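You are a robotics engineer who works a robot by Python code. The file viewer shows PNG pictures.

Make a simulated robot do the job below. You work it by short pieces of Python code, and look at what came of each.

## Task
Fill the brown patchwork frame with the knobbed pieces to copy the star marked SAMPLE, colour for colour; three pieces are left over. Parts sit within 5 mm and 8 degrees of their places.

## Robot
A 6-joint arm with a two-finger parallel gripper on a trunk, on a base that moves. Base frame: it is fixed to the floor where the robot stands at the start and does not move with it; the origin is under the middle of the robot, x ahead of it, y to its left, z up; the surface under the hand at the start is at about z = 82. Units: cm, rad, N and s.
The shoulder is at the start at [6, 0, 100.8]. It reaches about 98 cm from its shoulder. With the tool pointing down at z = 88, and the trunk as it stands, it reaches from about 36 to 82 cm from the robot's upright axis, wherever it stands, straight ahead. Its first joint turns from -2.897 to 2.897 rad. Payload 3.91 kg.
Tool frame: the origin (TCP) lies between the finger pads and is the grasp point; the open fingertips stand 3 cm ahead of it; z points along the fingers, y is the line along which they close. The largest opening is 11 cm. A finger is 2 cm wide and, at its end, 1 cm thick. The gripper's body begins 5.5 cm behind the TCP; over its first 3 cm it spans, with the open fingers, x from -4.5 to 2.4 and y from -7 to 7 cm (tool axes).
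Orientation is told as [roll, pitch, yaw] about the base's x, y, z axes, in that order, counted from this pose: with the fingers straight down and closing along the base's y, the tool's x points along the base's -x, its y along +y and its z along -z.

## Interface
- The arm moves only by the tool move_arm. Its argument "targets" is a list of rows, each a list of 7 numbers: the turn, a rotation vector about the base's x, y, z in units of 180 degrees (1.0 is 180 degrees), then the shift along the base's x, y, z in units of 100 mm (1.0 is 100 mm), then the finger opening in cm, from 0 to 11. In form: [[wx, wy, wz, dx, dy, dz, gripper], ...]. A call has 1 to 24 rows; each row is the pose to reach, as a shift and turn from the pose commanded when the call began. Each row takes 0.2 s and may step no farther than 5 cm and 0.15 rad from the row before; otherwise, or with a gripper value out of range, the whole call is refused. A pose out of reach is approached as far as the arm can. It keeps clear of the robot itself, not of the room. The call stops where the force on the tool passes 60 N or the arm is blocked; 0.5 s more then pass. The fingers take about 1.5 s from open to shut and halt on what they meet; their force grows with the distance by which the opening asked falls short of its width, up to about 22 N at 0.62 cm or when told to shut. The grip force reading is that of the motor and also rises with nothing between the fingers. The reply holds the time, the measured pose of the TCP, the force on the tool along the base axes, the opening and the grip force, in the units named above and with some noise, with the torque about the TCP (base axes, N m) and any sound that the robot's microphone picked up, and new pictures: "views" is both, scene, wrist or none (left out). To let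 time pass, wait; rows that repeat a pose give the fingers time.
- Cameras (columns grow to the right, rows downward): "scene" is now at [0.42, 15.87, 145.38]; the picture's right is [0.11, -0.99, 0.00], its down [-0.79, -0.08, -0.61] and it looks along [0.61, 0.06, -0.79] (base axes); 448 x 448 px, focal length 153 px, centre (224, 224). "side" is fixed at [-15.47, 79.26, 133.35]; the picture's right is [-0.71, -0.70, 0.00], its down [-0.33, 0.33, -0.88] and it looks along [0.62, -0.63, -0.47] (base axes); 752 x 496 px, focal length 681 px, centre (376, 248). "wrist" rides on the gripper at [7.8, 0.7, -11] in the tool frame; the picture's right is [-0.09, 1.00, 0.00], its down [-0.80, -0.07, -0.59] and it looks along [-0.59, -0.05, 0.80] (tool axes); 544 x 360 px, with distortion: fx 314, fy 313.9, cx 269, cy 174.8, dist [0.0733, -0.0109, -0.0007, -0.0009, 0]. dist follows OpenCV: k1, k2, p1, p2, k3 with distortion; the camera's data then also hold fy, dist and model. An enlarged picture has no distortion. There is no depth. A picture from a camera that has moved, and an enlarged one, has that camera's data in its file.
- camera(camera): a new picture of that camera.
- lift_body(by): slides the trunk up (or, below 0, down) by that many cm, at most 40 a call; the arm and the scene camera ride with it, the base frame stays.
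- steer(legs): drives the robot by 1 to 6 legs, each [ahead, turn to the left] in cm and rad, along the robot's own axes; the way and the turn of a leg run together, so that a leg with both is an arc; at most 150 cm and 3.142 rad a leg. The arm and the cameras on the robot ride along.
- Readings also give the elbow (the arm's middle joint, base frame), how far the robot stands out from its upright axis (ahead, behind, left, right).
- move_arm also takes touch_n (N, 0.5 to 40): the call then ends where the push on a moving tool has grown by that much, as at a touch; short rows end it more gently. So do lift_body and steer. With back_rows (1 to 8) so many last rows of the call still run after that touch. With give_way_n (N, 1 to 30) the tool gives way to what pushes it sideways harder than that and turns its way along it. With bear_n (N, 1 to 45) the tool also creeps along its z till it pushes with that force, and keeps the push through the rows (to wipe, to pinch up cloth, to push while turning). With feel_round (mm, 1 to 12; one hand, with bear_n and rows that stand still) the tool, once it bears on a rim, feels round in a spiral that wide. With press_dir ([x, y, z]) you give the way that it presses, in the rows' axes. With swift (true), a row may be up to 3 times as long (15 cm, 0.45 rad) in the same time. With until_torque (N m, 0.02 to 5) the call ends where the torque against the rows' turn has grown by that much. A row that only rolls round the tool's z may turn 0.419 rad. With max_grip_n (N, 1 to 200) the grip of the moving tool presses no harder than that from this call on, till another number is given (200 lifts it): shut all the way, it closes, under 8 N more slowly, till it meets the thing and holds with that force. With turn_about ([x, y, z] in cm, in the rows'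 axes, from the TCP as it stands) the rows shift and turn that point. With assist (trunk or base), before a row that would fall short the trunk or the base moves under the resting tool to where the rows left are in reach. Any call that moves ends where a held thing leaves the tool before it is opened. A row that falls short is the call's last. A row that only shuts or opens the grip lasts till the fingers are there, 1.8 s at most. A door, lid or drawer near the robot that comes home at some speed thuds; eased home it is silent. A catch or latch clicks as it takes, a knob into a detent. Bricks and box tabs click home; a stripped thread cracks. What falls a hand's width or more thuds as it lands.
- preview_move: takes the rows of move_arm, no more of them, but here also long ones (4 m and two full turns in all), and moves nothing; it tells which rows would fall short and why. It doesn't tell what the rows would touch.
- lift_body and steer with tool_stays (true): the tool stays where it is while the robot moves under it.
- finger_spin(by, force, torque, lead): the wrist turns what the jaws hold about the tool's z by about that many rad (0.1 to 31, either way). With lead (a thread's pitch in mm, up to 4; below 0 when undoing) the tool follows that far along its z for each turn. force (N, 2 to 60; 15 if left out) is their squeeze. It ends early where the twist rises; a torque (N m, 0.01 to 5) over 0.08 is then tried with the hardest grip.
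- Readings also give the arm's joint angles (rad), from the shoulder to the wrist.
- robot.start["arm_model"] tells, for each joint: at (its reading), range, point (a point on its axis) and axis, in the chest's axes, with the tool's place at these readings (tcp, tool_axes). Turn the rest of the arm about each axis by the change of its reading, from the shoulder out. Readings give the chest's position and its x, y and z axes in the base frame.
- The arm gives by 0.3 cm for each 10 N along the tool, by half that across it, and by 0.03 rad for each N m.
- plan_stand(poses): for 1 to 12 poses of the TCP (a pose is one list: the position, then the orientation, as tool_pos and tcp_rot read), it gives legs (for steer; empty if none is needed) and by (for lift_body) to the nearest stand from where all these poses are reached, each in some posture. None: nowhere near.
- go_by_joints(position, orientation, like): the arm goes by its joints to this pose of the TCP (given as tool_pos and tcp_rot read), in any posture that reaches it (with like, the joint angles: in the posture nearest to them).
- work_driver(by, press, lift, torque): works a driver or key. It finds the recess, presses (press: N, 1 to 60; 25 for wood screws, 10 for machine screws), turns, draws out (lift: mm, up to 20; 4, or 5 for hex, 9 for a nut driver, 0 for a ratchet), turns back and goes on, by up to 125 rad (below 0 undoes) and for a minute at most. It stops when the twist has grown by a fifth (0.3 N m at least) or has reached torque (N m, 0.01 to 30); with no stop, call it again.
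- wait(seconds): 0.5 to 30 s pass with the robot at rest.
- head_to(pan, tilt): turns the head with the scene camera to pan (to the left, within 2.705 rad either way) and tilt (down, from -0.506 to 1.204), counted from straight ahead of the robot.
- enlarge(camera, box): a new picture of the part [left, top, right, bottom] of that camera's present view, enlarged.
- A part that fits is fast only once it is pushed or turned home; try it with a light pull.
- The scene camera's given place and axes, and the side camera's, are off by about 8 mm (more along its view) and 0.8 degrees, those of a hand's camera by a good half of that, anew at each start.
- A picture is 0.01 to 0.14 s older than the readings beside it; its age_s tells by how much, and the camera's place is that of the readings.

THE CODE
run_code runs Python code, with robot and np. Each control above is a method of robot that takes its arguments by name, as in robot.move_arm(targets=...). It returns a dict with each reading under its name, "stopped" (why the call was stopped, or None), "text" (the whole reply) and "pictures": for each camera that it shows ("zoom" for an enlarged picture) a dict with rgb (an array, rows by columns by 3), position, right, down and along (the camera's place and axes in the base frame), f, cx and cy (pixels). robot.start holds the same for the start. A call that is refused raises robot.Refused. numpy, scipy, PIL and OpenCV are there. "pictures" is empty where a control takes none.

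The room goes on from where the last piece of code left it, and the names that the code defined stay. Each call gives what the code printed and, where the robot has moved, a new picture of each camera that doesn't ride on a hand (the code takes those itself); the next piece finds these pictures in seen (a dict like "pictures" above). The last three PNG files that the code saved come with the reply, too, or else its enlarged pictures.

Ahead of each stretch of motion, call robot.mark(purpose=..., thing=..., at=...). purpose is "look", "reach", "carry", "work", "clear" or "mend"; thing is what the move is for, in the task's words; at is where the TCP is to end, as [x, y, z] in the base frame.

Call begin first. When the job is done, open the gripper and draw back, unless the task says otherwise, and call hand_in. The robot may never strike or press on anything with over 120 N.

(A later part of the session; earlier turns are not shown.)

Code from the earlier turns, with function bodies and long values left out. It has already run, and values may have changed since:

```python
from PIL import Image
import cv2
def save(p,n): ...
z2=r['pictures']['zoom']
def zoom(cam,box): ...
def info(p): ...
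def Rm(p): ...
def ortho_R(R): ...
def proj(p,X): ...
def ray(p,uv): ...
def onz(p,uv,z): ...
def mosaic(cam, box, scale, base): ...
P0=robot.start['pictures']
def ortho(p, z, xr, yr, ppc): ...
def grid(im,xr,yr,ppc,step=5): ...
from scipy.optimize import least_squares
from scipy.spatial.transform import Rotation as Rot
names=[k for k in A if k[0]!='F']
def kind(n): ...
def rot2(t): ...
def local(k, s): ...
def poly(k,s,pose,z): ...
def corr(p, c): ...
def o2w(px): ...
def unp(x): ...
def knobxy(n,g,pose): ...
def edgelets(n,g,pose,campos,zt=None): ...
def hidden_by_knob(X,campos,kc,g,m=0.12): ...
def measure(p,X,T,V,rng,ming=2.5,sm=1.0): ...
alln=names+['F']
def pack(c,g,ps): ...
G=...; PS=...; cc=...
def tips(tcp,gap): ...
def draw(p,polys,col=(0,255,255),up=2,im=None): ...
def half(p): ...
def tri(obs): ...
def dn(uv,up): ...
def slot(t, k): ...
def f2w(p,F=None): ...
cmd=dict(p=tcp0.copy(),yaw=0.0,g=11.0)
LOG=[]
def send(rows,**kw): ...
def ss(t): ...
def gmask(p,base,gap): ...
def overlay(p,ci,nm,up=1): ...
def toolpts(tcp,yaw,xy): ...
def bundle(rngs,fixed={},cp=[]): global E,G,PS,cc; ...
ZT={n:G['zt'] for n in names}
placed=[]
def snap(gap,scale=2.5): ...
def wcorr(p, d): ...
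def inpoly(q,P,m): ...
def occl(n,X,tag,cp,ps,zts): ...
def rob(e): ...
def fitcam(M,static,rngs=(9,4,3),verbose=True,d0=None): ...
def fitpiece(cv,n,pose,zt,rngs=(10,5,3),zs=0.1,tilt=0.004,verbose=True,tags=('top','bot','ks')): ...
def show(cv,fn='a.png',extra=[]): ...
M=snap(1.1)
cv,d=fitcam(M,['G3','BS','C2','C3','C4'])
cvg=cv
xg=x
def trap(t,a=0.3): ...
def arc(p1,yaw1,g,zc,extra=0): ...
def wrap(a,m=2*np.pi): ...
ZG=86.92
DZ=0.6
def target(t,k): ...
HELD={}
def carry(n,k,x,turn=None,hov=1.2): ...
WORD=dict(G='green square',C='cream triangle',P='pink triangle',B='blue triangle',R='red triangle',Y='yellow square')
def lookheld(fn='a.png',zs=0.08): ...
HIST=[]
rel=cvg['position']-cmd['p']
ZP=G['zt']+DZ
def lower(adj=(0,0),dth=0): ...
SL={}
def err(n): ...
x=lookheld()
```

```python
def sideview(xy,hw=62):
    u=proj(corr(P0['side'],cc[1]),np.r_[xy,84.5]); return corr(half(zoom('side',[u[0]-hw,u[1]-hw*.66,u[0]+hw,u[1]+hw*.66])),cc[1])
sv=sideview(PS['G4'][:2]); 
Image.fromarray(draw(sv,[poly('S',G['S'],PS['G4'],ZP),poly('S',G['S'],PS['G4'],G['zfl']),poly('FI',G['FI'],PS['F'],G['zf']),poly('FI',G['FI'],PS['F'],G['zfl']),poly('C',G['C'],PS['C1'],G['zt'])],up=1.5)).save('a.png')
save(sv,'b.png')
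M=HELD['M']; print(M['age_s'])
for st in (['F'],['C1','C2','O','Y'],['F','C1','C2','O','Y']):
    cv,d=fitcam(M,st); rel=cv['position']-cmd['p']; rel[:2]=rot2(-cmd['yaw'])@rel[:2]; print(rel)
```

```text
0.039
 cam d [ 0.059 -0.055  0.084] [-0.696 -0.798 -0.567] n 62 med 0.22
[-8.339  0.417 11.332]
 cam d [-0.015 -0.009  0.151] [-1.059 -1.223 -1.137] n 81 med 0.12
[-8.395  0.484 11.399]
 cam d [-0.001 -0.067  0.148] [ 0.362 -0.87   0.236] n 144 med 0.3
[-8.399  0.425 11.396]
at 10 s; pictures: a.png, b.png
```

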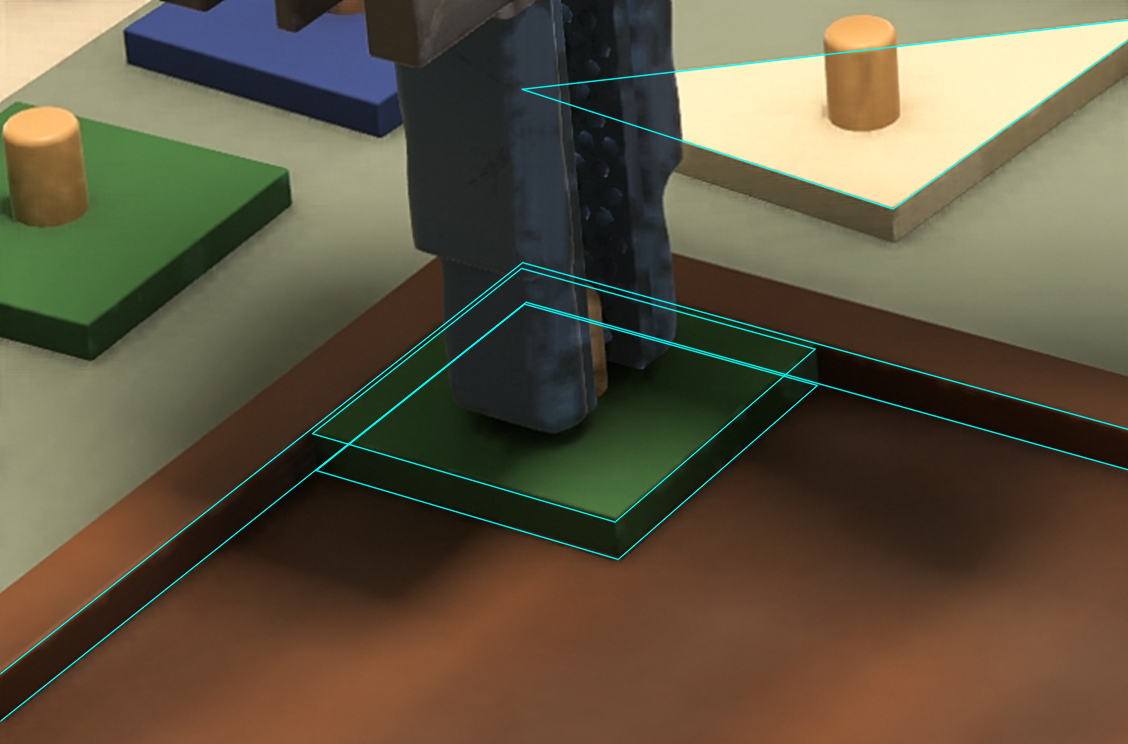

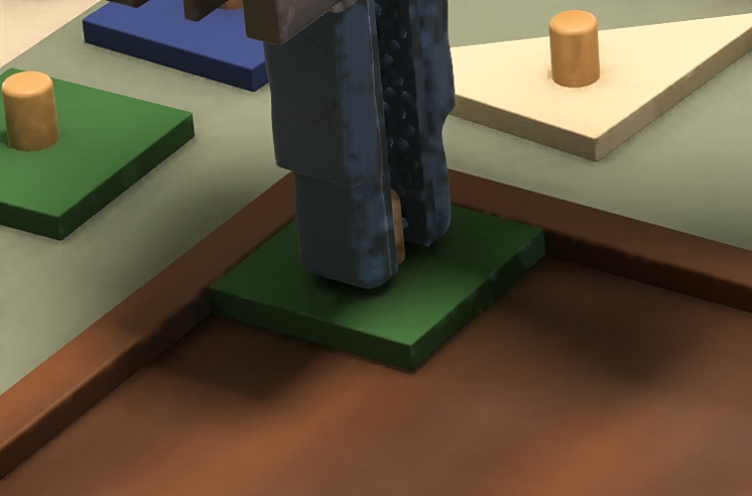

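```python
def fitframe(cvs,rngs=(5,3)):
    x=PS['F'].copy()
    for rng in rngs:
        ob=[]
        for cv in cvs:
            X,T,V,tag=edgelets('F',G,x,cv['position']); V=V&~occl('F',X,tag,cv['position'],PS,ZT)
            if len(placed)>2: V&=np.isin(tag,['FOt','FOb'])
            ob.append((cv,)+measure(cv,X,T,V,rng))
        f=lambda x: np.concatenate([rob(((proj(cv,edgelets('F',G,x,cv['position'])[0][ok])-mm[ok])*nn[ok]).sum(1)/.7) for cv,ok,mm,nn in ob])
        x=least_squares(f,x).x
    return x
def sidemos(): return corr(mosaic('side',[115,255,425,460],4,P0['side']),cc[1])
print('frame change',fitframe([sidemos()])-PS['F'])
GO=2.6
def release():
    n=HELD['n']; robot.mark(purpose='clear',thing=WORD[n[0]],at=[float(v) for v in cmd['p']])
    r=send([[*cmd['p'],cmd['yaw'],GO]]); placed.append(n); return r
def reach(n,yaw):
    tg=np.r_[knobxy(n,G,PS[n]),ZG]
    robot.mark(purpose='reach',thing=WORD[n[0]],at=[float(v) for v in tg])
    rows,sw=arc(tg+[0,0,0.5],yaw,GO,91.2,extra=1); rows.append([*tg,yaw,GO])
    return send(rows,**({'swift':True} if sw else {}))
def grip(n):
    r=send([[*cmd['p'],cmd['yaw'],0.0]]); assert 0.95<r['finger_gap']<1.3; return r
def lookpick(n,gap,fn='b.png'):
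    M=snap(gap); cv,d=fitcam(M,[m for m in alln if m!=n or gap>2]); x,q=fitpiece(cv,n,PS[n],G['zt'],zs=0.01)
    PS[n]=x[:3].copy(); show(cv,fn); rel=cv['position']-cmd['p']; rel[:2]=rot2(-cmd['yaw'])@rel[:2]
    print(' cam-cmd (hand axes)',rel,'knob-cmd (hand axes)',rot2(-cmd['yaw'])@(knobxy(n,G,x[:3])-cmd['p'][:2]))
    HIST.append(dict(cmd=dict(cmd),M=M,cv=cv,x=x,n=n,PS={m:PS[m].copy() for m in PS},ZT=dict(ZT)))
    return x
nrm=np.array([np.cos(.323),np.sin(.323)])
sh=tri([(corr(P0['side'],cc[1]),(199,150)),(corr(z2,cc[0]),(187,93))]); print('shelf clearance from knobs',[(n,round(float((sh[:2]-PS[n][:2])@nrm),1)) for n in ('G1','G2','G3','Y')])
release(); r=reach('G3',0.35); x=lookpick('G3',GO)
```

```text
frame change [0.004 0.001 0.   ]
shelf clearance from knobs [('G1', 6.7), ('G2', 6.7), ('G3', 6.7), ('Y', 8.0)]
t 10.6 cmd [51.096 33.77  87.51 ] 0.319 | pos [51.11, 33.79, 87.42] [-0.002, -0.004, 0.319] F [0.3, 1.1, -1.2] gap 2.58 0.1 
t 13.4 cmd [67.28  20.539 86.92 ] 0.35 | pos [67.41, 20.69, 86.84] [0.002, -0.004, 0.35] F [0.4, 0.6, -0.1] gap 2.58 0.1 
 cam d [-0.011 -0.104  0.073] [ 1.081 -0.689 -0.701] n 136 med 0.16
  G3 [67.277 20.543  0.377 83.652 -0.     0.001] change [-0.003  0.005  0.001 -0.   ] n 40 med 0.22 inl 0.93 sd [0.008 0.009 0.004 0.01 ]
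 cam-cmd (hand axes) [-8.356  0.315 11.335] knob-cmd (hand axes) [-0.001  0.005]
at 13 s; pictures: scene, side, b.png
```

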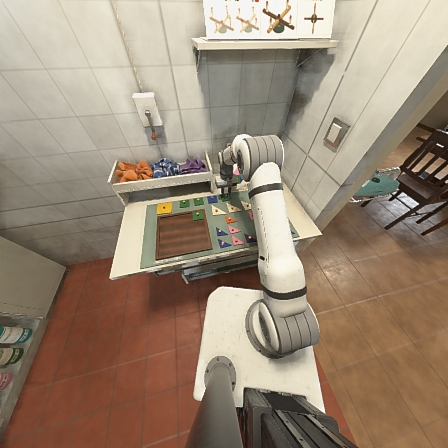

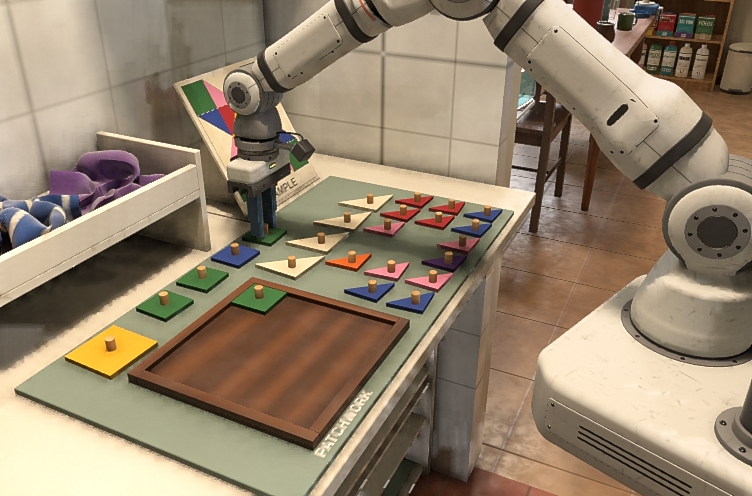

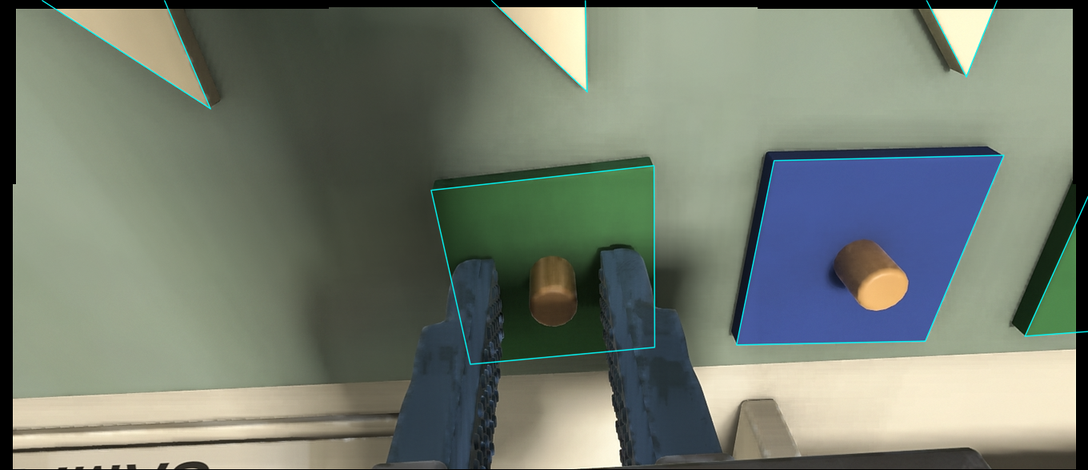

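```python
grip('G3'); x=lookpick('G3',1.1); SL['G3']=2; carry('G3',2,x); x=lookheld()
sv=sideview(x[:2]); xs,q=fitpiece(sv,'G3',x[:3],x[3],zs=0.02,rngs=(5,3))
sv=sideview(PS['G4'][:2]); xs,q=fitpiece(sv,'G4',PS['G4'],ZP,zs=0.005,rngs=(5,3)); PS['G4']=xs[:3]; print(err('G4'))
```

```text
t 14.1 cmd [67.28  20.539 86.92 ] 0.35 | pos [67.43, 20.68, 86.81] [0.002, -0.004, 0.35] F [0.0, 0.0, -0.5] gap 1.06 21.9 
 cam d [-0.    -0.11   0.073] [ 1.074 -0.342 -0.717] n 96 med 0.17
  G3 [67.312 20.442  0.376 83.652 -0.    -0.   ] change [ 0.035 -0.101 -0.001  0.001] n 36 med 0.17 inl 1.00 sd [0.007 0.007 0.004 0.01 ]
 cam-cmd (hand axes) [-8.333  0.29  11.305] knob-cmd (hand axes) [-0.003 -0.102]
t 17.0 cmd [35.445 28.757 88.72 ] 0.297 | pos [35.61, 28.6, 91.31] [0.004, -0.002, 0.295] F [-0.4, 0.4, -1.0] gap 0.01 16.9 STOP stopped in row 13: the held thing left the tool; the commanded pose is now the measured one
 cam d [0.069 0.135 0.082] [-1.554 -1.242 -1.715] n 235 med 0.25
  G3 [35.417 28.859  0.353 85.46  -0.    -0.   ] change [-0.054  0.2    0.03   0.009] n 7 med 0.40 inl 1.00 sd [0.375 0.134 0.02  0.076]
 cam-cmd (hand axes) [-8.139  0.357 13.966] knob-cmd [-0.027  0.101] dz 3.26
  G3 [35.404 28.805  0.387 85.46  -0.     0.   ] change [-0.014 -0.054  0.034 -0.   ] n 16 med 1.03 inl 0.50 sd [0.039 0.029 0.014 0.02 ]
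  G4 [51.114 33.736  0.323 84.252 -0.001 -0.001] change [-0.034  0.002 -0.001  0.   ] n 66 med 0.12 inl 1.00 sd [0.01  0.009 0.005 0.005]
[ 0.247 -0.052  0.   ]
at 17 s; pictures: scene, side, b.png, a.png
```

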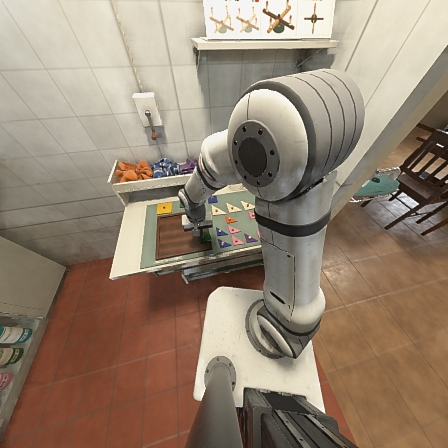

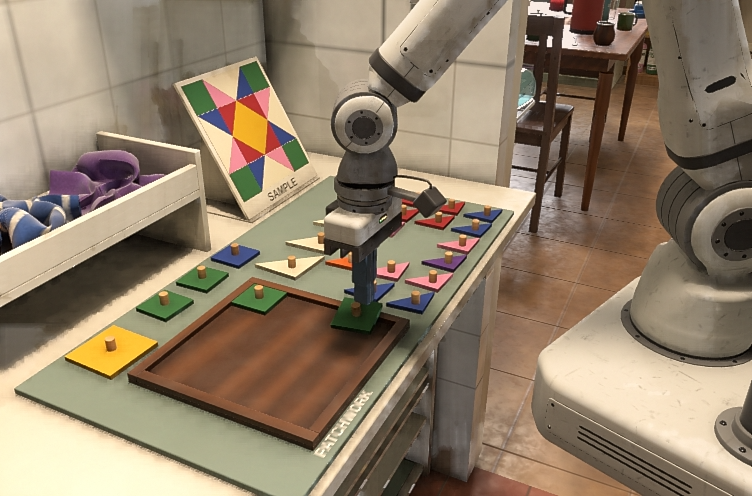

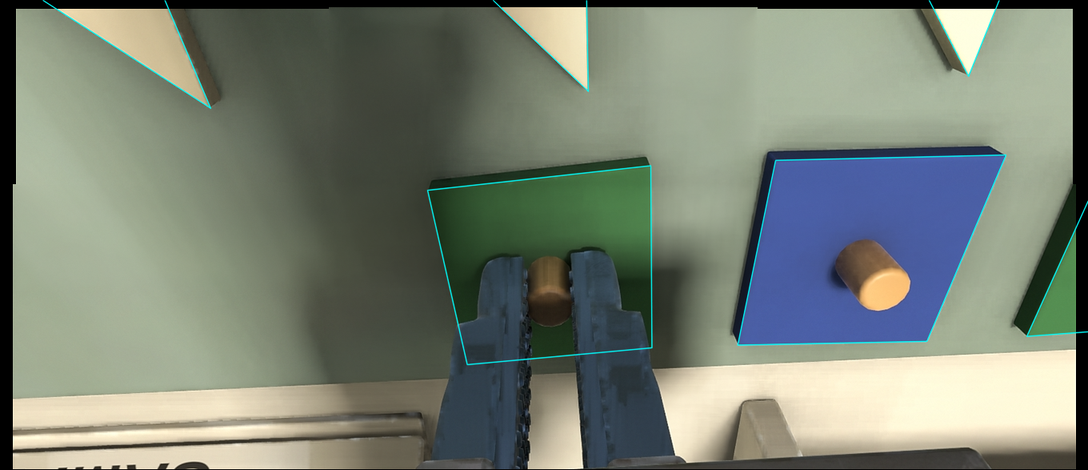

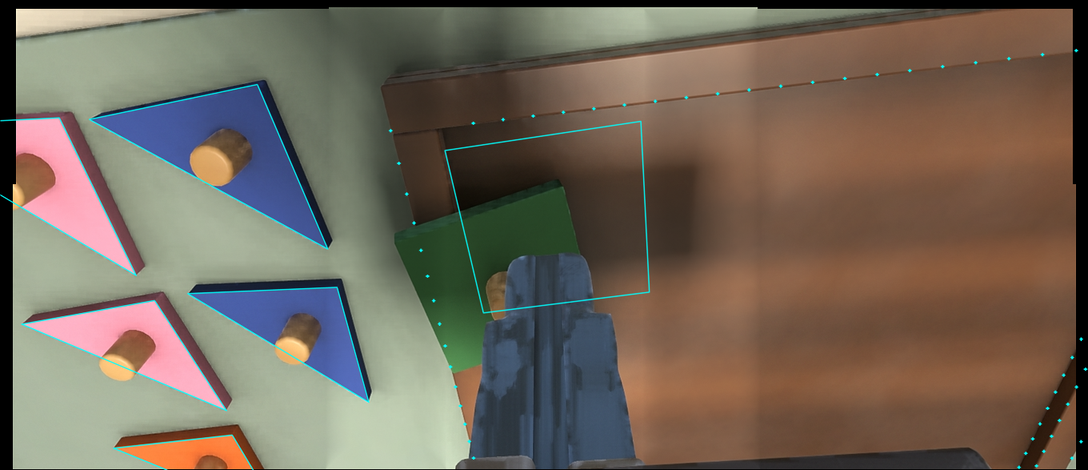

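```python
print(LOG[-1][1]['text']); print(LOG[-2][1]['text'])
sv=sideview([39,27]); save(sv,'a.png')
wz=zoom('wrist',[160,55,360,205]); save(wz,'b.png')
M=HELD['M']; cvd=HELD['cv']
print(cvd['position'][:2]-rot2(0.296)@np.array([-8.42,0.42]),cvd['position'][2]-11.3)
```

```text
time: 17.0
tool_pos: [35.61, 28.6, 91.31]
tcp_rot: [0.004, -0.002, 0.295]
force: [-0.4, 0.4, -1.0]
moment: [0.0, 0.04, -0.03]
finger_gap: 0.01
gripper_force: 16.9
joint angles: [-0.768, 0.286, 0.0, 2.173, 0.002, 0.677, 0.473]
elbow: [16.85, 10.62, 138.35]
joints allow a turn about the tool's z of: [2.443, -3.491]
trunk travel left (down, up): [-43.3, 17.7]
robot x, y, heading: [-0.3, 0.15, -0.001]
stands out: [41.6, 26.0, 34.7, 26.3]
chest position: [-0.05, 0.04, 100.92]
chest axes: [[1.0, 0.0, -0.0002], [0.0, 1.0, -0.0001], [0.0002, 0.0001, 1.0]]
head pan, tilt: [0.106, 0.916]
stopped in row 13: the held thing left the tool; the commanded pose is now the measured one
time: 14.1
tool_pos: [67.43, 20.68, 86.81]
tcp_rot: [0.002, -0.004, 0.35]
force: [0.0, 0.0, -0.5]
mean force: [-0.1, -0.07, 0.18]
moment: [0.01, 0.01, 0.02]
finger_gap: 1.06
gripper_force: 21.9
joint angles: [-0.323, 0.827, 0.0, 1.342, 0.003, 0.969, -0.03]
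elbow: [36.35, 10.01, 125.23]
joints allow a turn about the tool's z of: [2.967, -2.967]
trunk travel left (down, up): [-43.3, 17.7]
robot x, y, heading: [-0.3, 0.15, -0.001]
stands out: [72.8, 26.0, 26.6, 26.3]
chest position: [-0.05, 0.04, 100.92]
chest axes: [[1.0, 0.0, -0.0002], [0.0, 1.0, -0.0001], [0.0002, 0.0001, 1.0]]
head pan, tilt: [0.106, 0.916]
[35.733 28.772] 91.38558727887926
at 17 s; pictures: a.png, b.png
```

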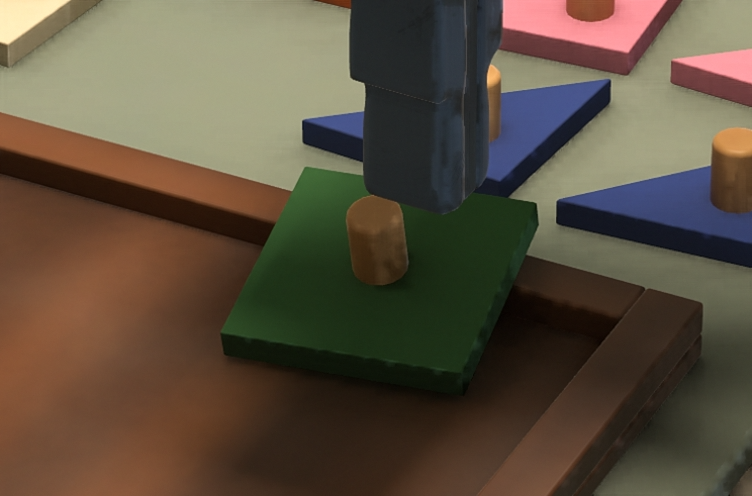

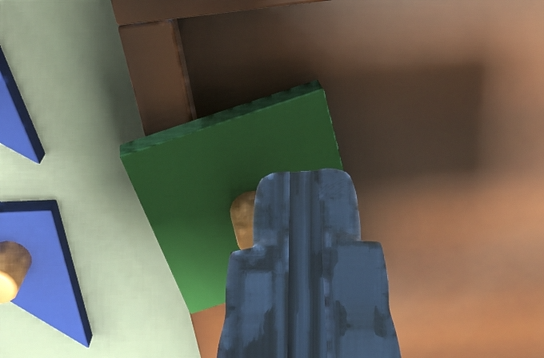

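```python
_,dd=fitcam(M,[m for m in alln if m!='G3']); wzc=wcorr(corr(half(wz),cc[2]),dd)
L=np.r_[np.c_[local('S',G['S']),np.zeros(4)],[[0,0,G['kh']]]]
def P6(x): return Rot.from_rotvec([x[4],x[5],0]).apply(Rot.from_rotvec([0,0,x[2]]).apply(L))+[x[0],x[1],x[3]]
f=lambda x: np.r_[(proj(sv,P6(x))-[(221,334),(305,168),(537,204),(464,372),(374,212)]).ravel(),(proj(wzc,P6(x)[1:4])-[(190,314),(121,157),(325,89)]).ravel()]
s=least_squares(f,[39,27,.5,84.8,0,0]); xd=s.x; print(xd,s.fun); print(P6(xd))
PS['G3']=xd[:3].copy(); ZT['G3']=xd[3]
print('frame change',fitframe([sidemos()])-PS['F'])
```

```text
cam d [0.069 0.135 0.082] [-1.554 -1.242 -1.715] n 235 med 0.25
[38.097 27.796  0.467 84.858 -0.179 -0.05 ] [-1.084 -0.789 -0.727 -0.066 -0.401 -1.971 -2.373 -0.149 -0.854 -0.224  1.411 -1.822 -1.561 -2.817 -1.544 -2.705]
[[39.304 31.365 84.272]
 [41.708 26.639 85.252]
 [36.889 24.227 85.444]
 [34.485 28.953 84.464]
 [38.018 28.078 86.413]]
frame change [ 0.005 -0.     0.   ]
at 17 s; pictures: 143_zoom.png, 144_zoom.png, 145_zoom.png
```

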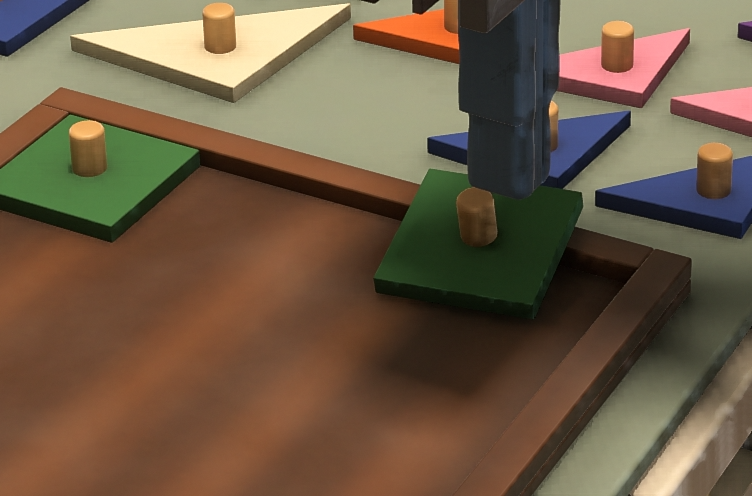

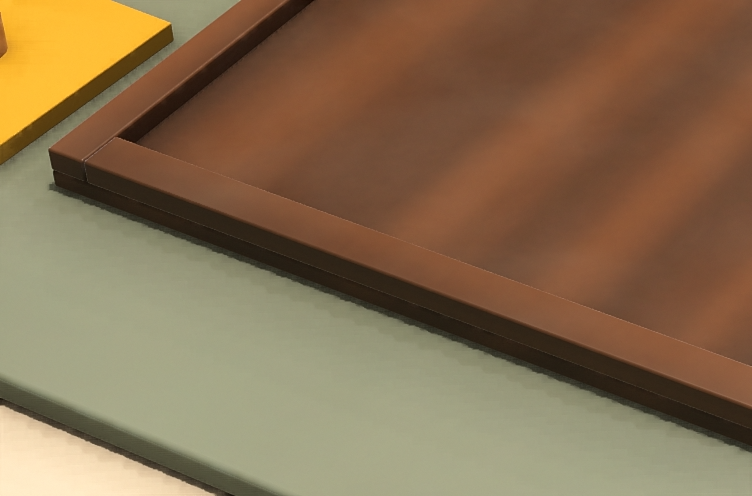

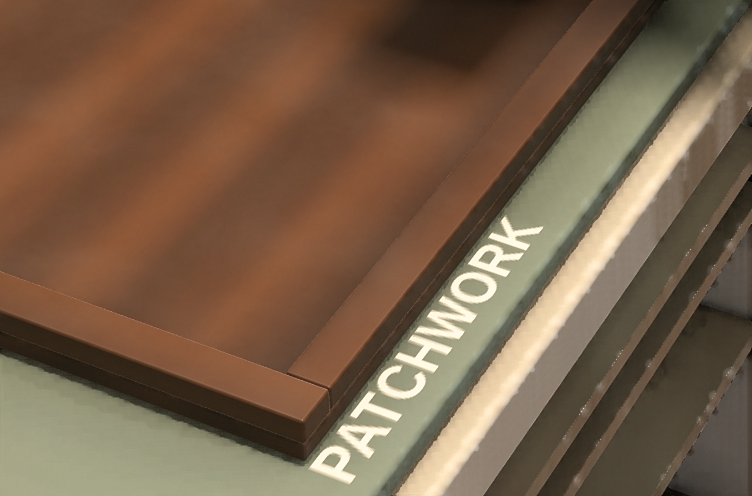

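```python
def RR(yaw,tl=(0,0)): return Rot.from_rotvec([tl[0],tl[1],0])*Rot.from_rotvec([0,0,yaw])
class Stop(Exception): pass
def send(rows,**kw):
    """rows: absolute x,y,z,yaw,grip[,lean x,lean y]"""
    rows=np.array([list(r)+[0,0][:7-len(r)] for r in rows],float)
    t=[[*((RR(r[3],r[5:7])*cmd['R'].inv()).as_rotvec()/np.pi),*((r[:3]-cmd['p'])/10),r[4]] for r in rows]
    r=robot.move_arm(targets=[[float(v) for v in q] for q in t],**kw)
    cmd.update(p=rows[-1,:3].copy(),yaw=rows[-1,3],g=rows[-1,4],R=RR(rows[-1,3],rows[-1,5:7])); LOG.append((dict(cmd),{k:v for k,v in r.items() if k!='pictures'}))
    print('t',r['time'],'cmd',cmd['p'],round(cmd['yaw'],3),'| pos',r['tool_pos'],r['tcp_rot'],'F',r['force'],'gap',r['finger_gap'],r['gripper_force'])
    if 'sound' in r['text'] or 'short' in r['text']: print(r['text'])
    if r['stopped']:
        cmd.update(p=np.array(r['tool_pos'])+[0,0,.1],yaw=r['tcp_rot'][2],R=Rot.from_euler('xyz',r['tcp_rot'])); raise Stop(r['stopped'])
    return r
cmd.update(p=np.array([35.67,28.69,91.40]),yaw=0.295,R=Rot.from_euler('xyz',[0.004,-0.002,0.295]))
ZG=86.82
ax=Rot.from_rotvec([xd[4],xd[5],0]).apply([0,0,1]); base=np.r_[xd[:2],xd[3]]; tg=base+ax*(ZG-G['zt']); p0=cmd['p'].copy(); ya=0.40; tl=xd[4:6]
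pre=tg+ax*2.4
robot.mark(purpose='mend',thing='green square',at=[float(v) for v in tg])
rows=[[*(p0+(pre-p0)*a),0.295+(ya-.295)*a,GO,*(tl*a)] for a in (.15,.5,.85,1)]+[[*(tg+ax*h),ya,GO,*tl] for h in (1.4,.5,0)]
r=send(rows,views='wrist'); save(zoom('wrist',[170,50,370,182]),'a.png'); save(sideview([38,28]),'b.png')
```

```text
t 18.7 cmd [37.938 28.361 87.971] 0.4 | pos [37.99, 28.38, 88.09] [-0.189, 0.024, 0.398] F [0.7, 0.0, -0.5] gap 2.6 0.1
at 19 s; pictures: scene, side, a.png, b.png
```

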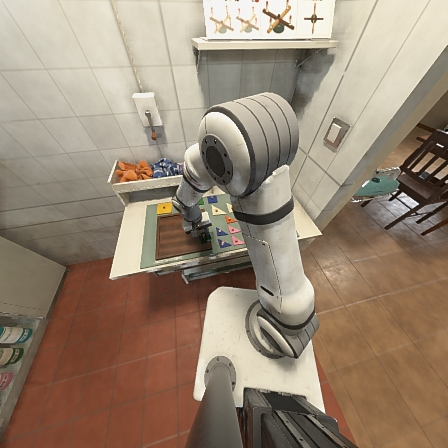

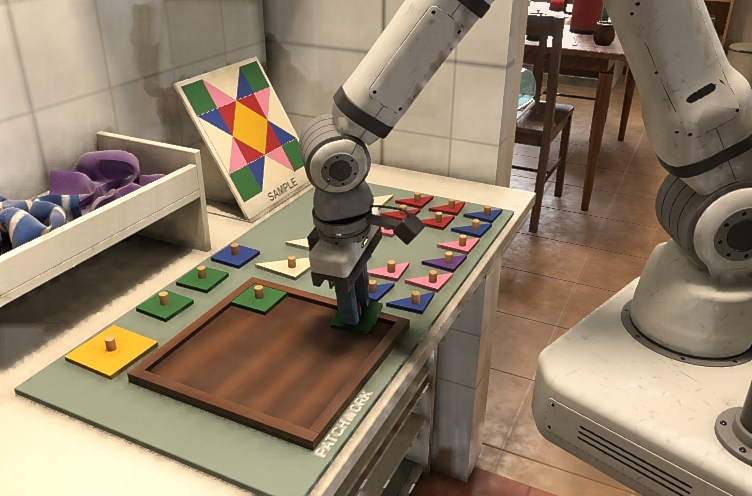

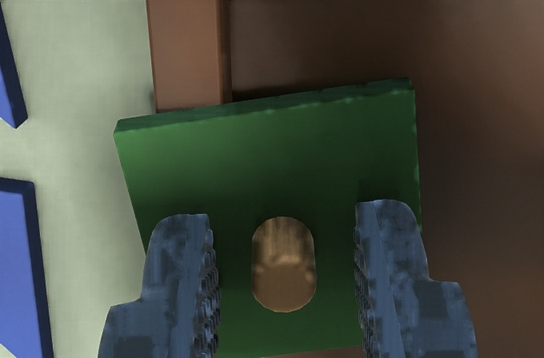

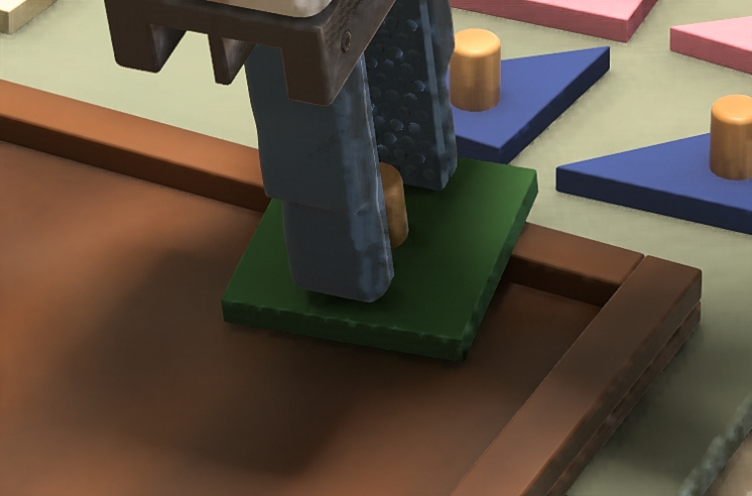

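```python
CAMREL=np.array([-8.42,0.42,11.30])
M=snap(GO); cv,d=fitcam(M,[m for m in alln if m!='G3']); tcp=cv['position']-cmd['R'].apply(CAMREL); print('true-cmd',tcp-cmd['p'])
dz=float(np.clip(0.5*((tcp-cmd['p'])[2]+0.22),0.08,0.25)); cmd['p'][2]+=dz
robot.mark(purpose='mend',thing='green square',at=[float(v) for v in tg])
r=send([[*tg,ya,GO,*tl],[*tg,ya,0,*tl]])
p,th,fr=target('G',2); dth=wrap(th-xd[2],np.pi/2); end=np.r_[p+fr,ZG+DZ+1.2]
robot.mark(purpose='carry',thing='green square',at=[float(p[0]),float(p[1]),ZG+DZ])
rows=[[*(tg+(end-tg)*a+[0,0,h]),ya+dth*a,0,*(tl*(1-a))] for a,h in ((0.03,.5),(.25,.9),(.6,.8),(.9,.35),(1,0))]
r=send(rows); PS['G3']=np.r_[p+fr,xd[2]+dth]; ZT['G3']=ZP+1.2; HELD.update(n='G3',k=2)
x=lookheld(); sv=sideview(x[:2]); xs,q=fitpiece(sv,'G3',x[:3],x[3],zs=0.02,rngs=(5,3),tilt=0.02); save(sv,'b.png')
```

```text
cam d [-0.114  0.065 -0.031] [-0.448 -0.124  0.828] n 258 med 0.15
true-cmd [-0.013  0.123  0.1  ]
t 19.6 cmd [37.938 28.361 87.971] 0.4 | pos [37.94, 28.48, 87.69] [-0.189, 0.024, 0.398] F [0.4, 0.4, 1.8] gap 1.08 22.0
t 21.0 cmd [35.472 28.659 88.62 ] 0.256 | pos [35.33, 28.52, 88.22] [-0.002, 0.0, 0.252] F [0.9, 0.3, 0.3] gap 1.08 22.4
 cam d [ 0.061 -0.023  0.237] [-1.857  2.508 -1.761] n 215 med 0.27
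  G3 [35.408 28.52   0.337 85.342  0.001 -0.001] change [-0.063 -0.139  0.014 -0.11 ] n 35 med 0.29 inl 0.94 sd [0.016 0.01  0.005 0.037]
 cam-cmd (hand axes) [-8.442  0.415 11.082] knob-cmd [-0.063 -0.139] dz 3.278
  G3 [35.349 28.554  0.335 85.341 -0.009 -0.012] change [-0.059  0.034 -0.002 -0.   ] n 59 med 0.26 inl 0.93 sd [0.022 0.024 0.005 0.02 ]
at 21 s; pictures: scene, side, a.png, b.png
```

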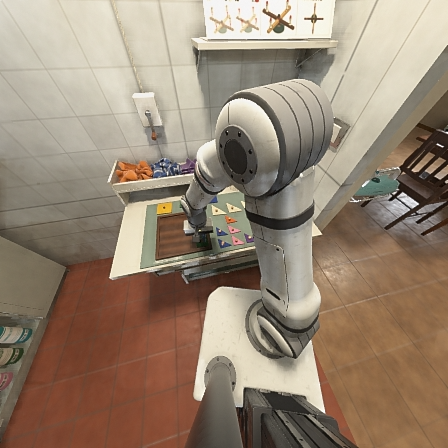

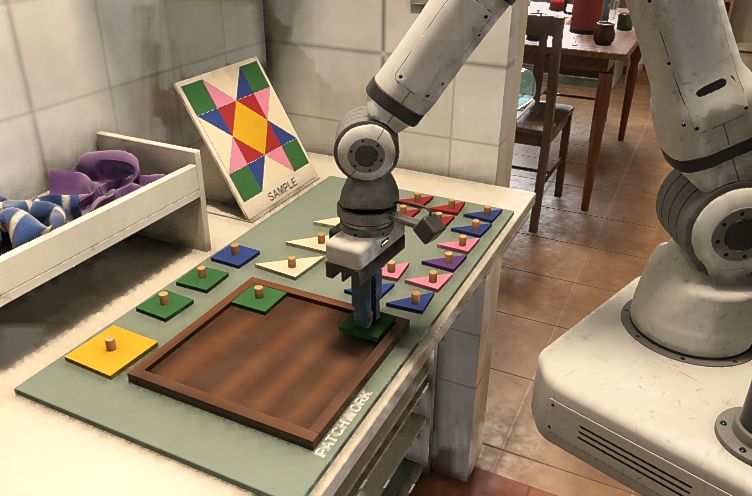

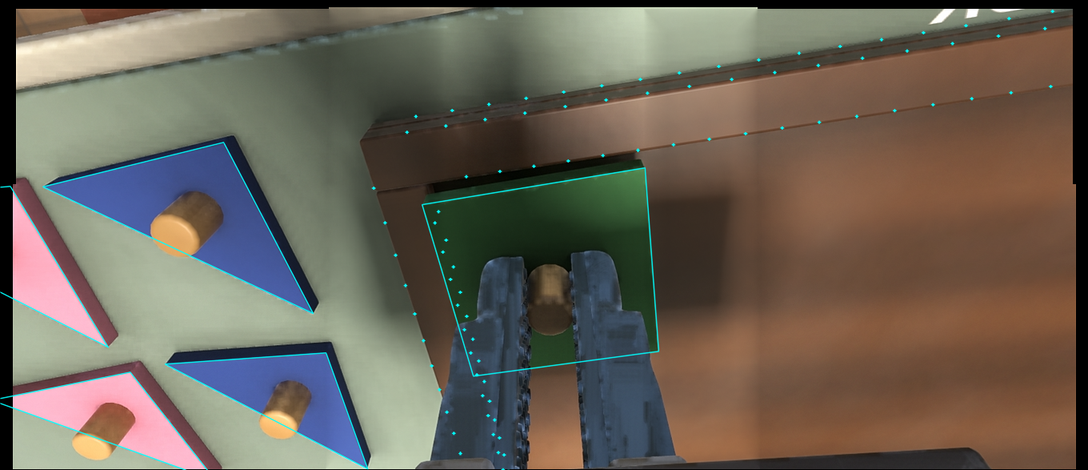

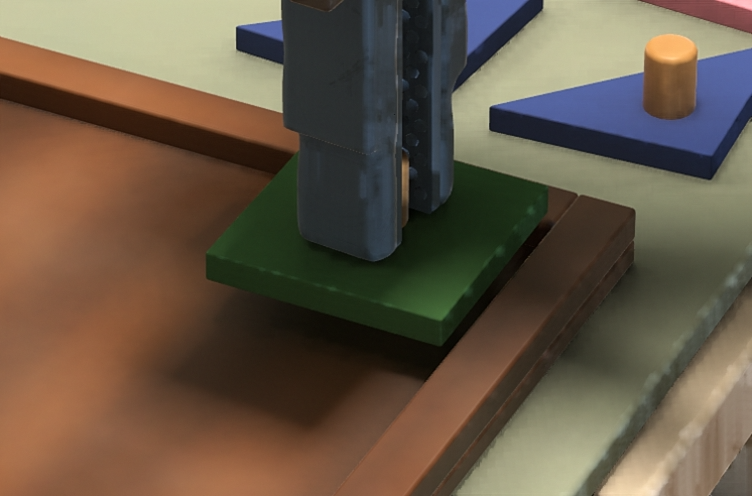

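```python
def fitpiece(cvs,n,pose,zt,rngs=(10,5,3),zs=0.1,tilt=0.004,verbose=True,tags=('top','bot','ks')):
    if isinstance(cvs,dict): cvs=[cvs]
    x=np.r_[pose,zt,0,0]; x0=x.copy()
    def pts(x,cp):
        X,T,V,tag=edgelets(n,G,x[:3],cp,x[3]); c=np.r_[knobxy(n,G,x[:3]),x[3]]
        return (X-c)@Rot.from_rotvec([x[4],x[5],0]).as_matrix().T+c,T,V,tag
    for rng in rngs:
        ob=[]; ps=dict(PS); ps[n]=x[:3]; z=dict(ZT); z[n]=x[3]
        for cv in cvs:
            X,T,V,tag=pts(x,cv['position']); V=V&~occl(n,X,tag,cv['position'],ps,z)&np.isin(tag,tags)
            ob.append((cv,)+measure(cv,X,T,V,rng,ming=1.5))
        sc=max(.7,rng/4)
        ee=lambda x: [((proj(cv,pts(x,cv['position'])[0][ok])-mm[ok])*nn[ok]).sum(1) for cv,ok,mm,nn in ob]
        s=least_squares(lambda x: np.r_[rob(np.concatenate(ee(x))/sc)*.6,(x-x0)/[.4,.4,.1,zs,tilt,tilt]],x,x_scale=[1,1,.2,1,.2,.2]); x=s.x
    es=ee(x); e=np.concatenate(es); sd=np.sqrt(np.diag(np.linalg.inv(s.jac.T@s.jac)))
    q=dict(n=len(e),med=float(np.median(abs(e))) if len(e) else 9,inl=float(np.mean(abs(e)<1)) if len(e) else 0,sd=sd)
    if verbose: print(' ',n,x,'change',(x-x0)[:4],'n',[len(a) for a in es],'med %.2f inl %.2f'%(q['med'],q['inl']),'sd',sd[:4])
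    return x,q
def handmask(p):
    m=np.zeros(p['rgb'].shape[:2],np.uint8); h=max(cmd['g'],1.1)/2
    for (x0,x1,y,z0,z1) in ((-1.3,1.3,h+1.3,-3.3,0),(-1.4,1.4,h+1.9,-.7,6),(-2.8,5,7,5.2,30),(-11,0,3,8.5,16)):
        B=np.array([[x,yy,z] for x in (x0,x1) for yy in (-y,y) for z in (z0,z1)]); uv=proj(p,cmd['R'].apply(B)+cmd['p'])
        cv2.fillConvexPoly(m,cv2.convexHull(uv.astype(np.int32)),1)
    p['mask']=m>0; return p
def lookheld(fn='a.png',zs=0.15):
    n=HELD['n']; M=snap(1.1); cv,d=fitcam(M,[m for m in alln if m!=n]); sv=handmask(sideview(PS[n][:2]))
    x,q=fitpiece([cv,sv],n,PS[n],ZT[n],zs=zs,tilt=0.008)
    PS[n]=x[:3].copy(); ZT[n]=x[3]; show(cv,fn); HELD.update(x=x,q=q,cv=cv,M=M,sv=sv)
    im=np.array(Image.open(fn)); s2=draw(sv,[poly(kind(n),G[kind(n)],PS[n],ZT[n])],up=1)[13:483,140:612]; Image.fromarray(np.hstack([im[:,150:950],s2])).save(fn)
    rel=cv['position']-cmd['p']; rel[:2]=rot2(-cmd['yaw'])@rel[:2]
    print(' cam-cmd (hand axes)',rel,'knob-cmd',knobxy(n,G,x[:3])-cmd['p'][:2],'dz',round(cmd['p'][2]-x[3],3))
    HIST.append(dict(cmd=dict(cmd),M=M,cv=cv,x=x,n=n,PS={m:PS[m].copy() for m in PS},ZT=dict(ZT)))
    return x
def lower(adj=(0,0),dth=0):
    n,k,x=HELD['n'],HELD['k'],HELD['x']; p,th,fr=target(n[0],k); p=p+rot2(PS['F'][2])@np.array(adj,float); th+=dth
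    dxy=p-knobxy(n,G,x[:3]); da=wrap(th-x[2],np.pi/2); e=cmd['p'][:2]+dxy; y=cmd['yaw']+da; z=cmd['p'][2]-(x[3]-ZP)-0.02
    assert np.linalg.norm(dxy+fr)<0.35 and abs(da)<0.06 and HELD['q']['inl']>.6 and abs(z-ZG-DZ)<.3,(dxy,da,z)
    robot.mark(purpose='carry',thing=WORD[n[0]],at=[float(e[0]),float(e[1]),float(z)])
    r=send([[*(e+fr),z+0.85,y,0],[*(e+fr),z+0.3,y,0],[*(e+fr*0.4),z+0.1,y,0],[*e,z,y,0]])
    th2=x[2]+da; PS[n]=np.r_[p-knobxy(n,G,[0,0,th2]),th2]; ZT[n]=ZP
    return r
cmd['p'][2]-=0.17
x=lookheld('b.png'); r=lower(); x=lookheld(); print('err',err('G3'))
```

```text
cam d [ 0.059 -0.025  0.234] [-1.861  2.435 -1.623] n 214 med 0.24
  G3 [35.423 28.514  0.333 85.28  -0.007 -0.005] change [ 0.014 -0.006 -0.005 -0.061] n [36, 49] med 0.63 inl 0.85 sd [0.01  0.008 0.004 0.014]
 cam-cmd (hand axes) [-8.443  0.414 11.249] knob-cmd [-0.049 -0.145] dz 3.17
t 22.3 cmd [35.426 28.614 87.401] 0.247 | pos [35.44, 28.51, 87.37] [-0.005, 0.001, 0.245] F [0.0, -0.1, 0.2] gap 1.08 22.1
 cam d [0.009 0.07  0.058] [-0.97  -1.198 -2.213] n 197 med 0.27
  G3 [35.408 28.549  0.326 84.334 -0.006 -0.007] change [0.031 0.08  0.003 0.082] n [21, 35] med 0.32 inl 0.96 sd [0.011 0.007 0.006 0.012]
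 cam-cmd (hand axes) [-8.399  0.47  11.313] knob-cmd [-0.018 -0.065] dz 3.068
err [0.551 0.661 0.181]
at 22 s; pictures: scene, side, b.png, a.png
```

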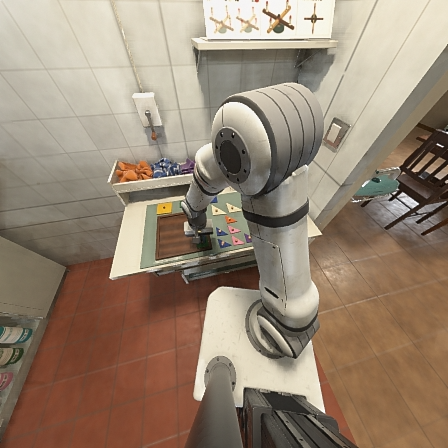

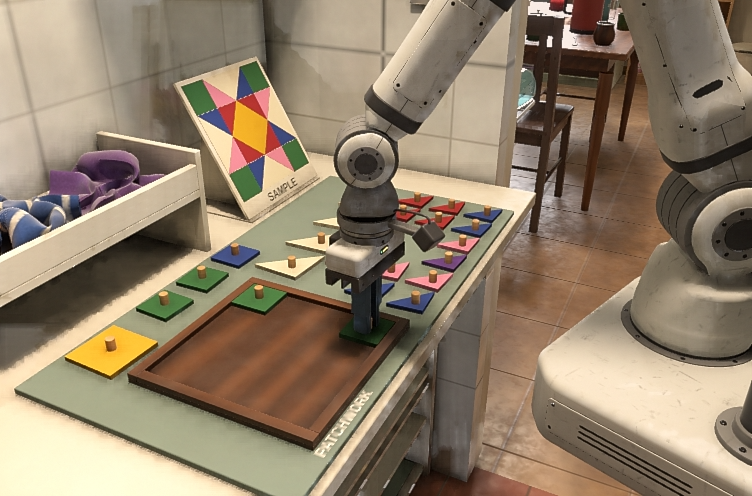

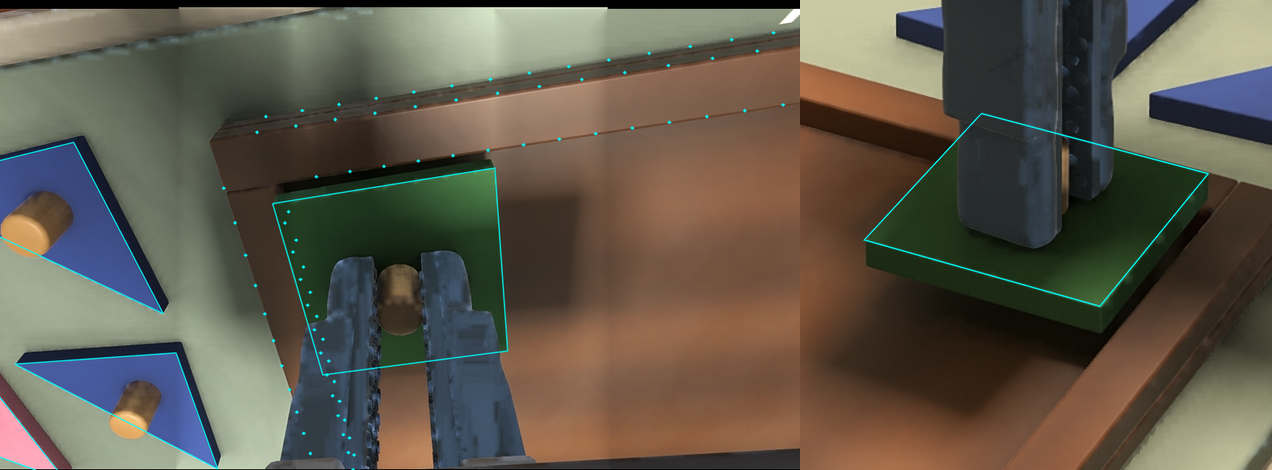

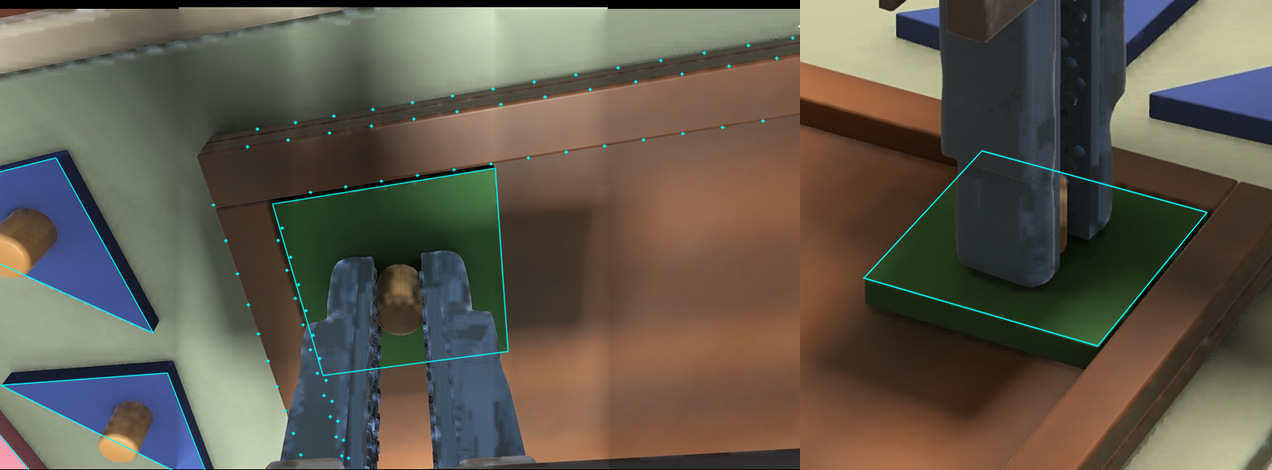

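```python
def recheck(n):
    sv=handmask(sideview(PS[n][:2])); xs,q=fitpiece(sv,n,PS[n],ZP,zs=0.005,rngs=(5,3),verbose=False); ZT[n]=ZP
    if q['n']>25 and q['inl']>.7: PS[n]=xs[:3].copy()
    print(' placed',n,'err mm,deg',err(n),'n',q['n'],'inl %.2f'%q['inl'])
def fetch(n,k,yaw,turn=None):
    prev=HELD['n']; release(); ZT[prev]=ZP; reach(n,yaw); grip(n); recheck(prev); x=lookpick(n,1.1); SL[n]=k; carry(n,k,x,turn); return lookheld('b.png')
x=fetch('G2',0,0.323)
```

```text
t 23.1 cmd [35.426 28.614 87.401] 0.247 | pos [35.45, 28.53, 87.35] [-0.005, 0.001, 0.245] F [-0.4, -0.6, 1.2] gap 2.56 0.1
t 26.3 cmd [62.212 35.689 86.82 ] 0.323 | pos [62.22, 35.77, 86.77] [0.003, 0.0, 0.321] F [0.1, 0.1, -0.1] gap 2.56 0.0
t 27.1 cmd [62.212 35.689 86.82 ] 0.323 | pos [62.25, 35.78, 86.74] [0.003, 0.0, 0.321] F [1.3, -0.6, -0.6] gap 1.05 21.6
 placed G3 err mm,deg [0.656 0.708 0.27 ] n 46 inl 1.00
 cam d [-0.038 -0.092  0.109] [-1.63  -0.599 -0.622] n 144 med 0.14
  G2 [62.237 35.617  0.357 83.654 -0.    -0.   ] change [ 0.025 -0.072  0.001  0.002] n [36] med 0.27 inl 1.00 sd [0.008 0.008 0.004 0.01 ]
 cam-cmd (hand axes) [-8.368  0.362 11.282] knob-cmd (hand axes) [ 0.    -0.076]
t 29.8 cmd [45.709 49.328 88.62 ] 0.289 | pos [45.78, 49.17, 88.3] [0.003, 0.0, 0.289] F [-0.3, -1.1, -0.5] gap 1.05 21.8
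 cam d [ 0.043 -0.122  0.108] [ 0.111 -1.618  1.602] n 57 med 0.23
  G2 [45.649 49.102  0.329 85.371 -0.001 -0.002] change [-0.081 -0.153  0.005 -0.08 ] n [36, 47] med 0.24 inl 0.92 sd [0.009 0.006 0.004 0.011]
 cam-cmd (hand axes) [-8.465  0.195 11.151] knob-cmd [-0.059 -0.226] dz 3.249
at 30 s; pictures: scene, side, b.png
```

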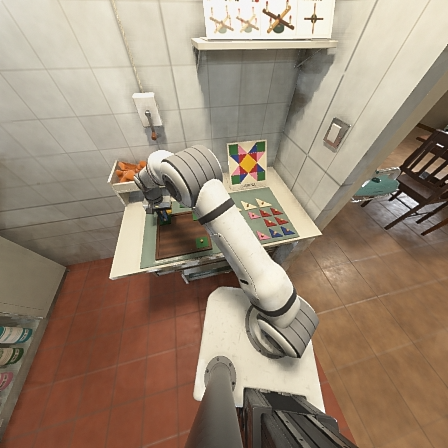

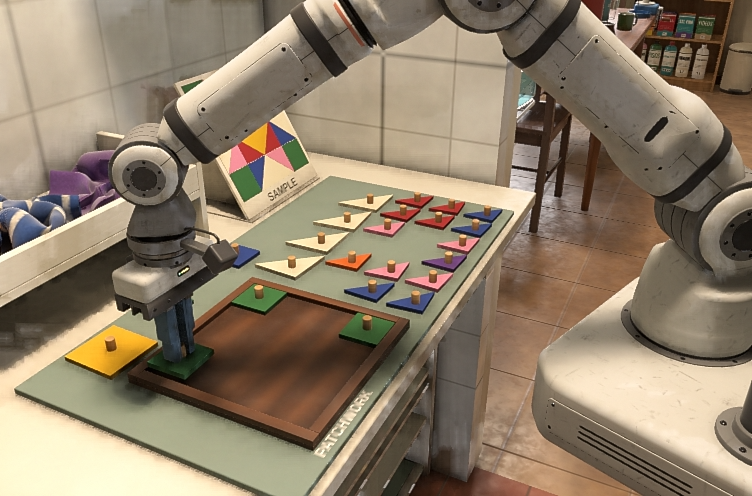

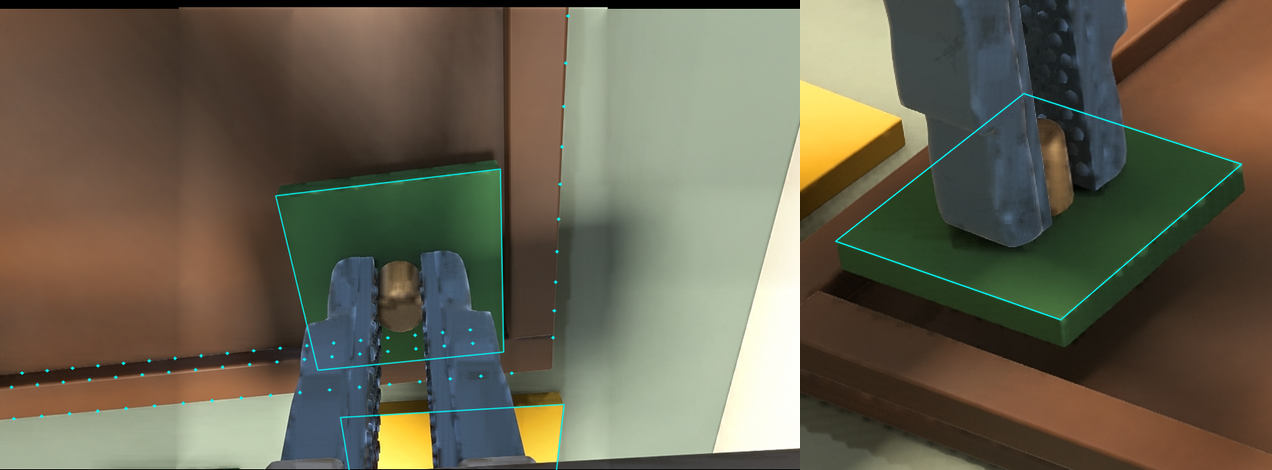

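```python
def lower(adj=(0,0),dth=0,gain=0.75):
    n,k,x=HELD['n'],HELD['k'],HELD['x']; p,th,fr=target(n[0],k); th+=dth
    dev=p+fr-knobxy(n,G,x[:3]); a=rot2(PS['F'][2])@np.array(adj,float); p=p+a
    dxy=dev*gain-fr+a; da=wrap(th-x[2],np.pi/2); e=cmd['p'][:2]+dxy; y=cmd['yaw']+da*0.9
    z=0.5*(cmd['p'][2]-(x[3]-ZP))+0.5*(ZG+DZ)-0.04
    assert np.linalg.norm(dev)<0.4 and abs(da)<0.06 and HELD['q']['inl']>.6 and abs(z-ZG-DZ)<.3,(dxy,da,z)
    robot.mark(purpose='carry',thing=WORD[n[0]],at=[float(e[0]),float(e[1]),float(z)])
    print(' dev (frame axes, mm)',rot2(-PS['F'][2])@dev*10)
    r=send([[*(e+fr),z+0.85,y,0],[*(e+fr),z+0.3,y,0],[*(e+fr*0.4),z+0.1,y,0],[*e,z,y,0]])
    th2=x[2]+da; PS[n]=np.r_[p-knobxy(n,G,[0,0,th2]),th2]; ZT[n]=ZP
    return r
def setdown(**kw):
    lower(**kw); x=lookheld('a.png'); e=err(HELD['n']); print(' SEAT',HELD['n'],'err',e,'height mm %.1f'%((x[3]-ZP)*10)); return e,x
e,x=setdown()
```

```text
dev (frame axes, mm) [1.258 1.193]
t 30.8 cmd [45.864 49.632 87.42 ] 0.284 | pos [45.68, 49.65, 87.23] [0.002, 0.001, 0.284] F [-0.4, -0.9, 0.5] gap 1.05 22.0
 cam d [ 0.084 -0.059  0.057] [ 0.494 -0.776  0.489] n 77 med 0.12
  G2 [45.762 49.448  0.322 84.255  0.002 -0.001] change [-0.063  0.003 -0.002  0.003] n [28, 26] med 0.24 inl 0.93 sd [0.012 0.011 0.005 0.016]
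 cam-cmd (hand axes) [-8.519  0.287 11.281] knob-cmd [-0.102 -0.185] dz 3.165
 SEAT G2 err [-0.586  0.23  -0.098] height mm 0.0
at 31 s; pictures: scene, side, a.png
```

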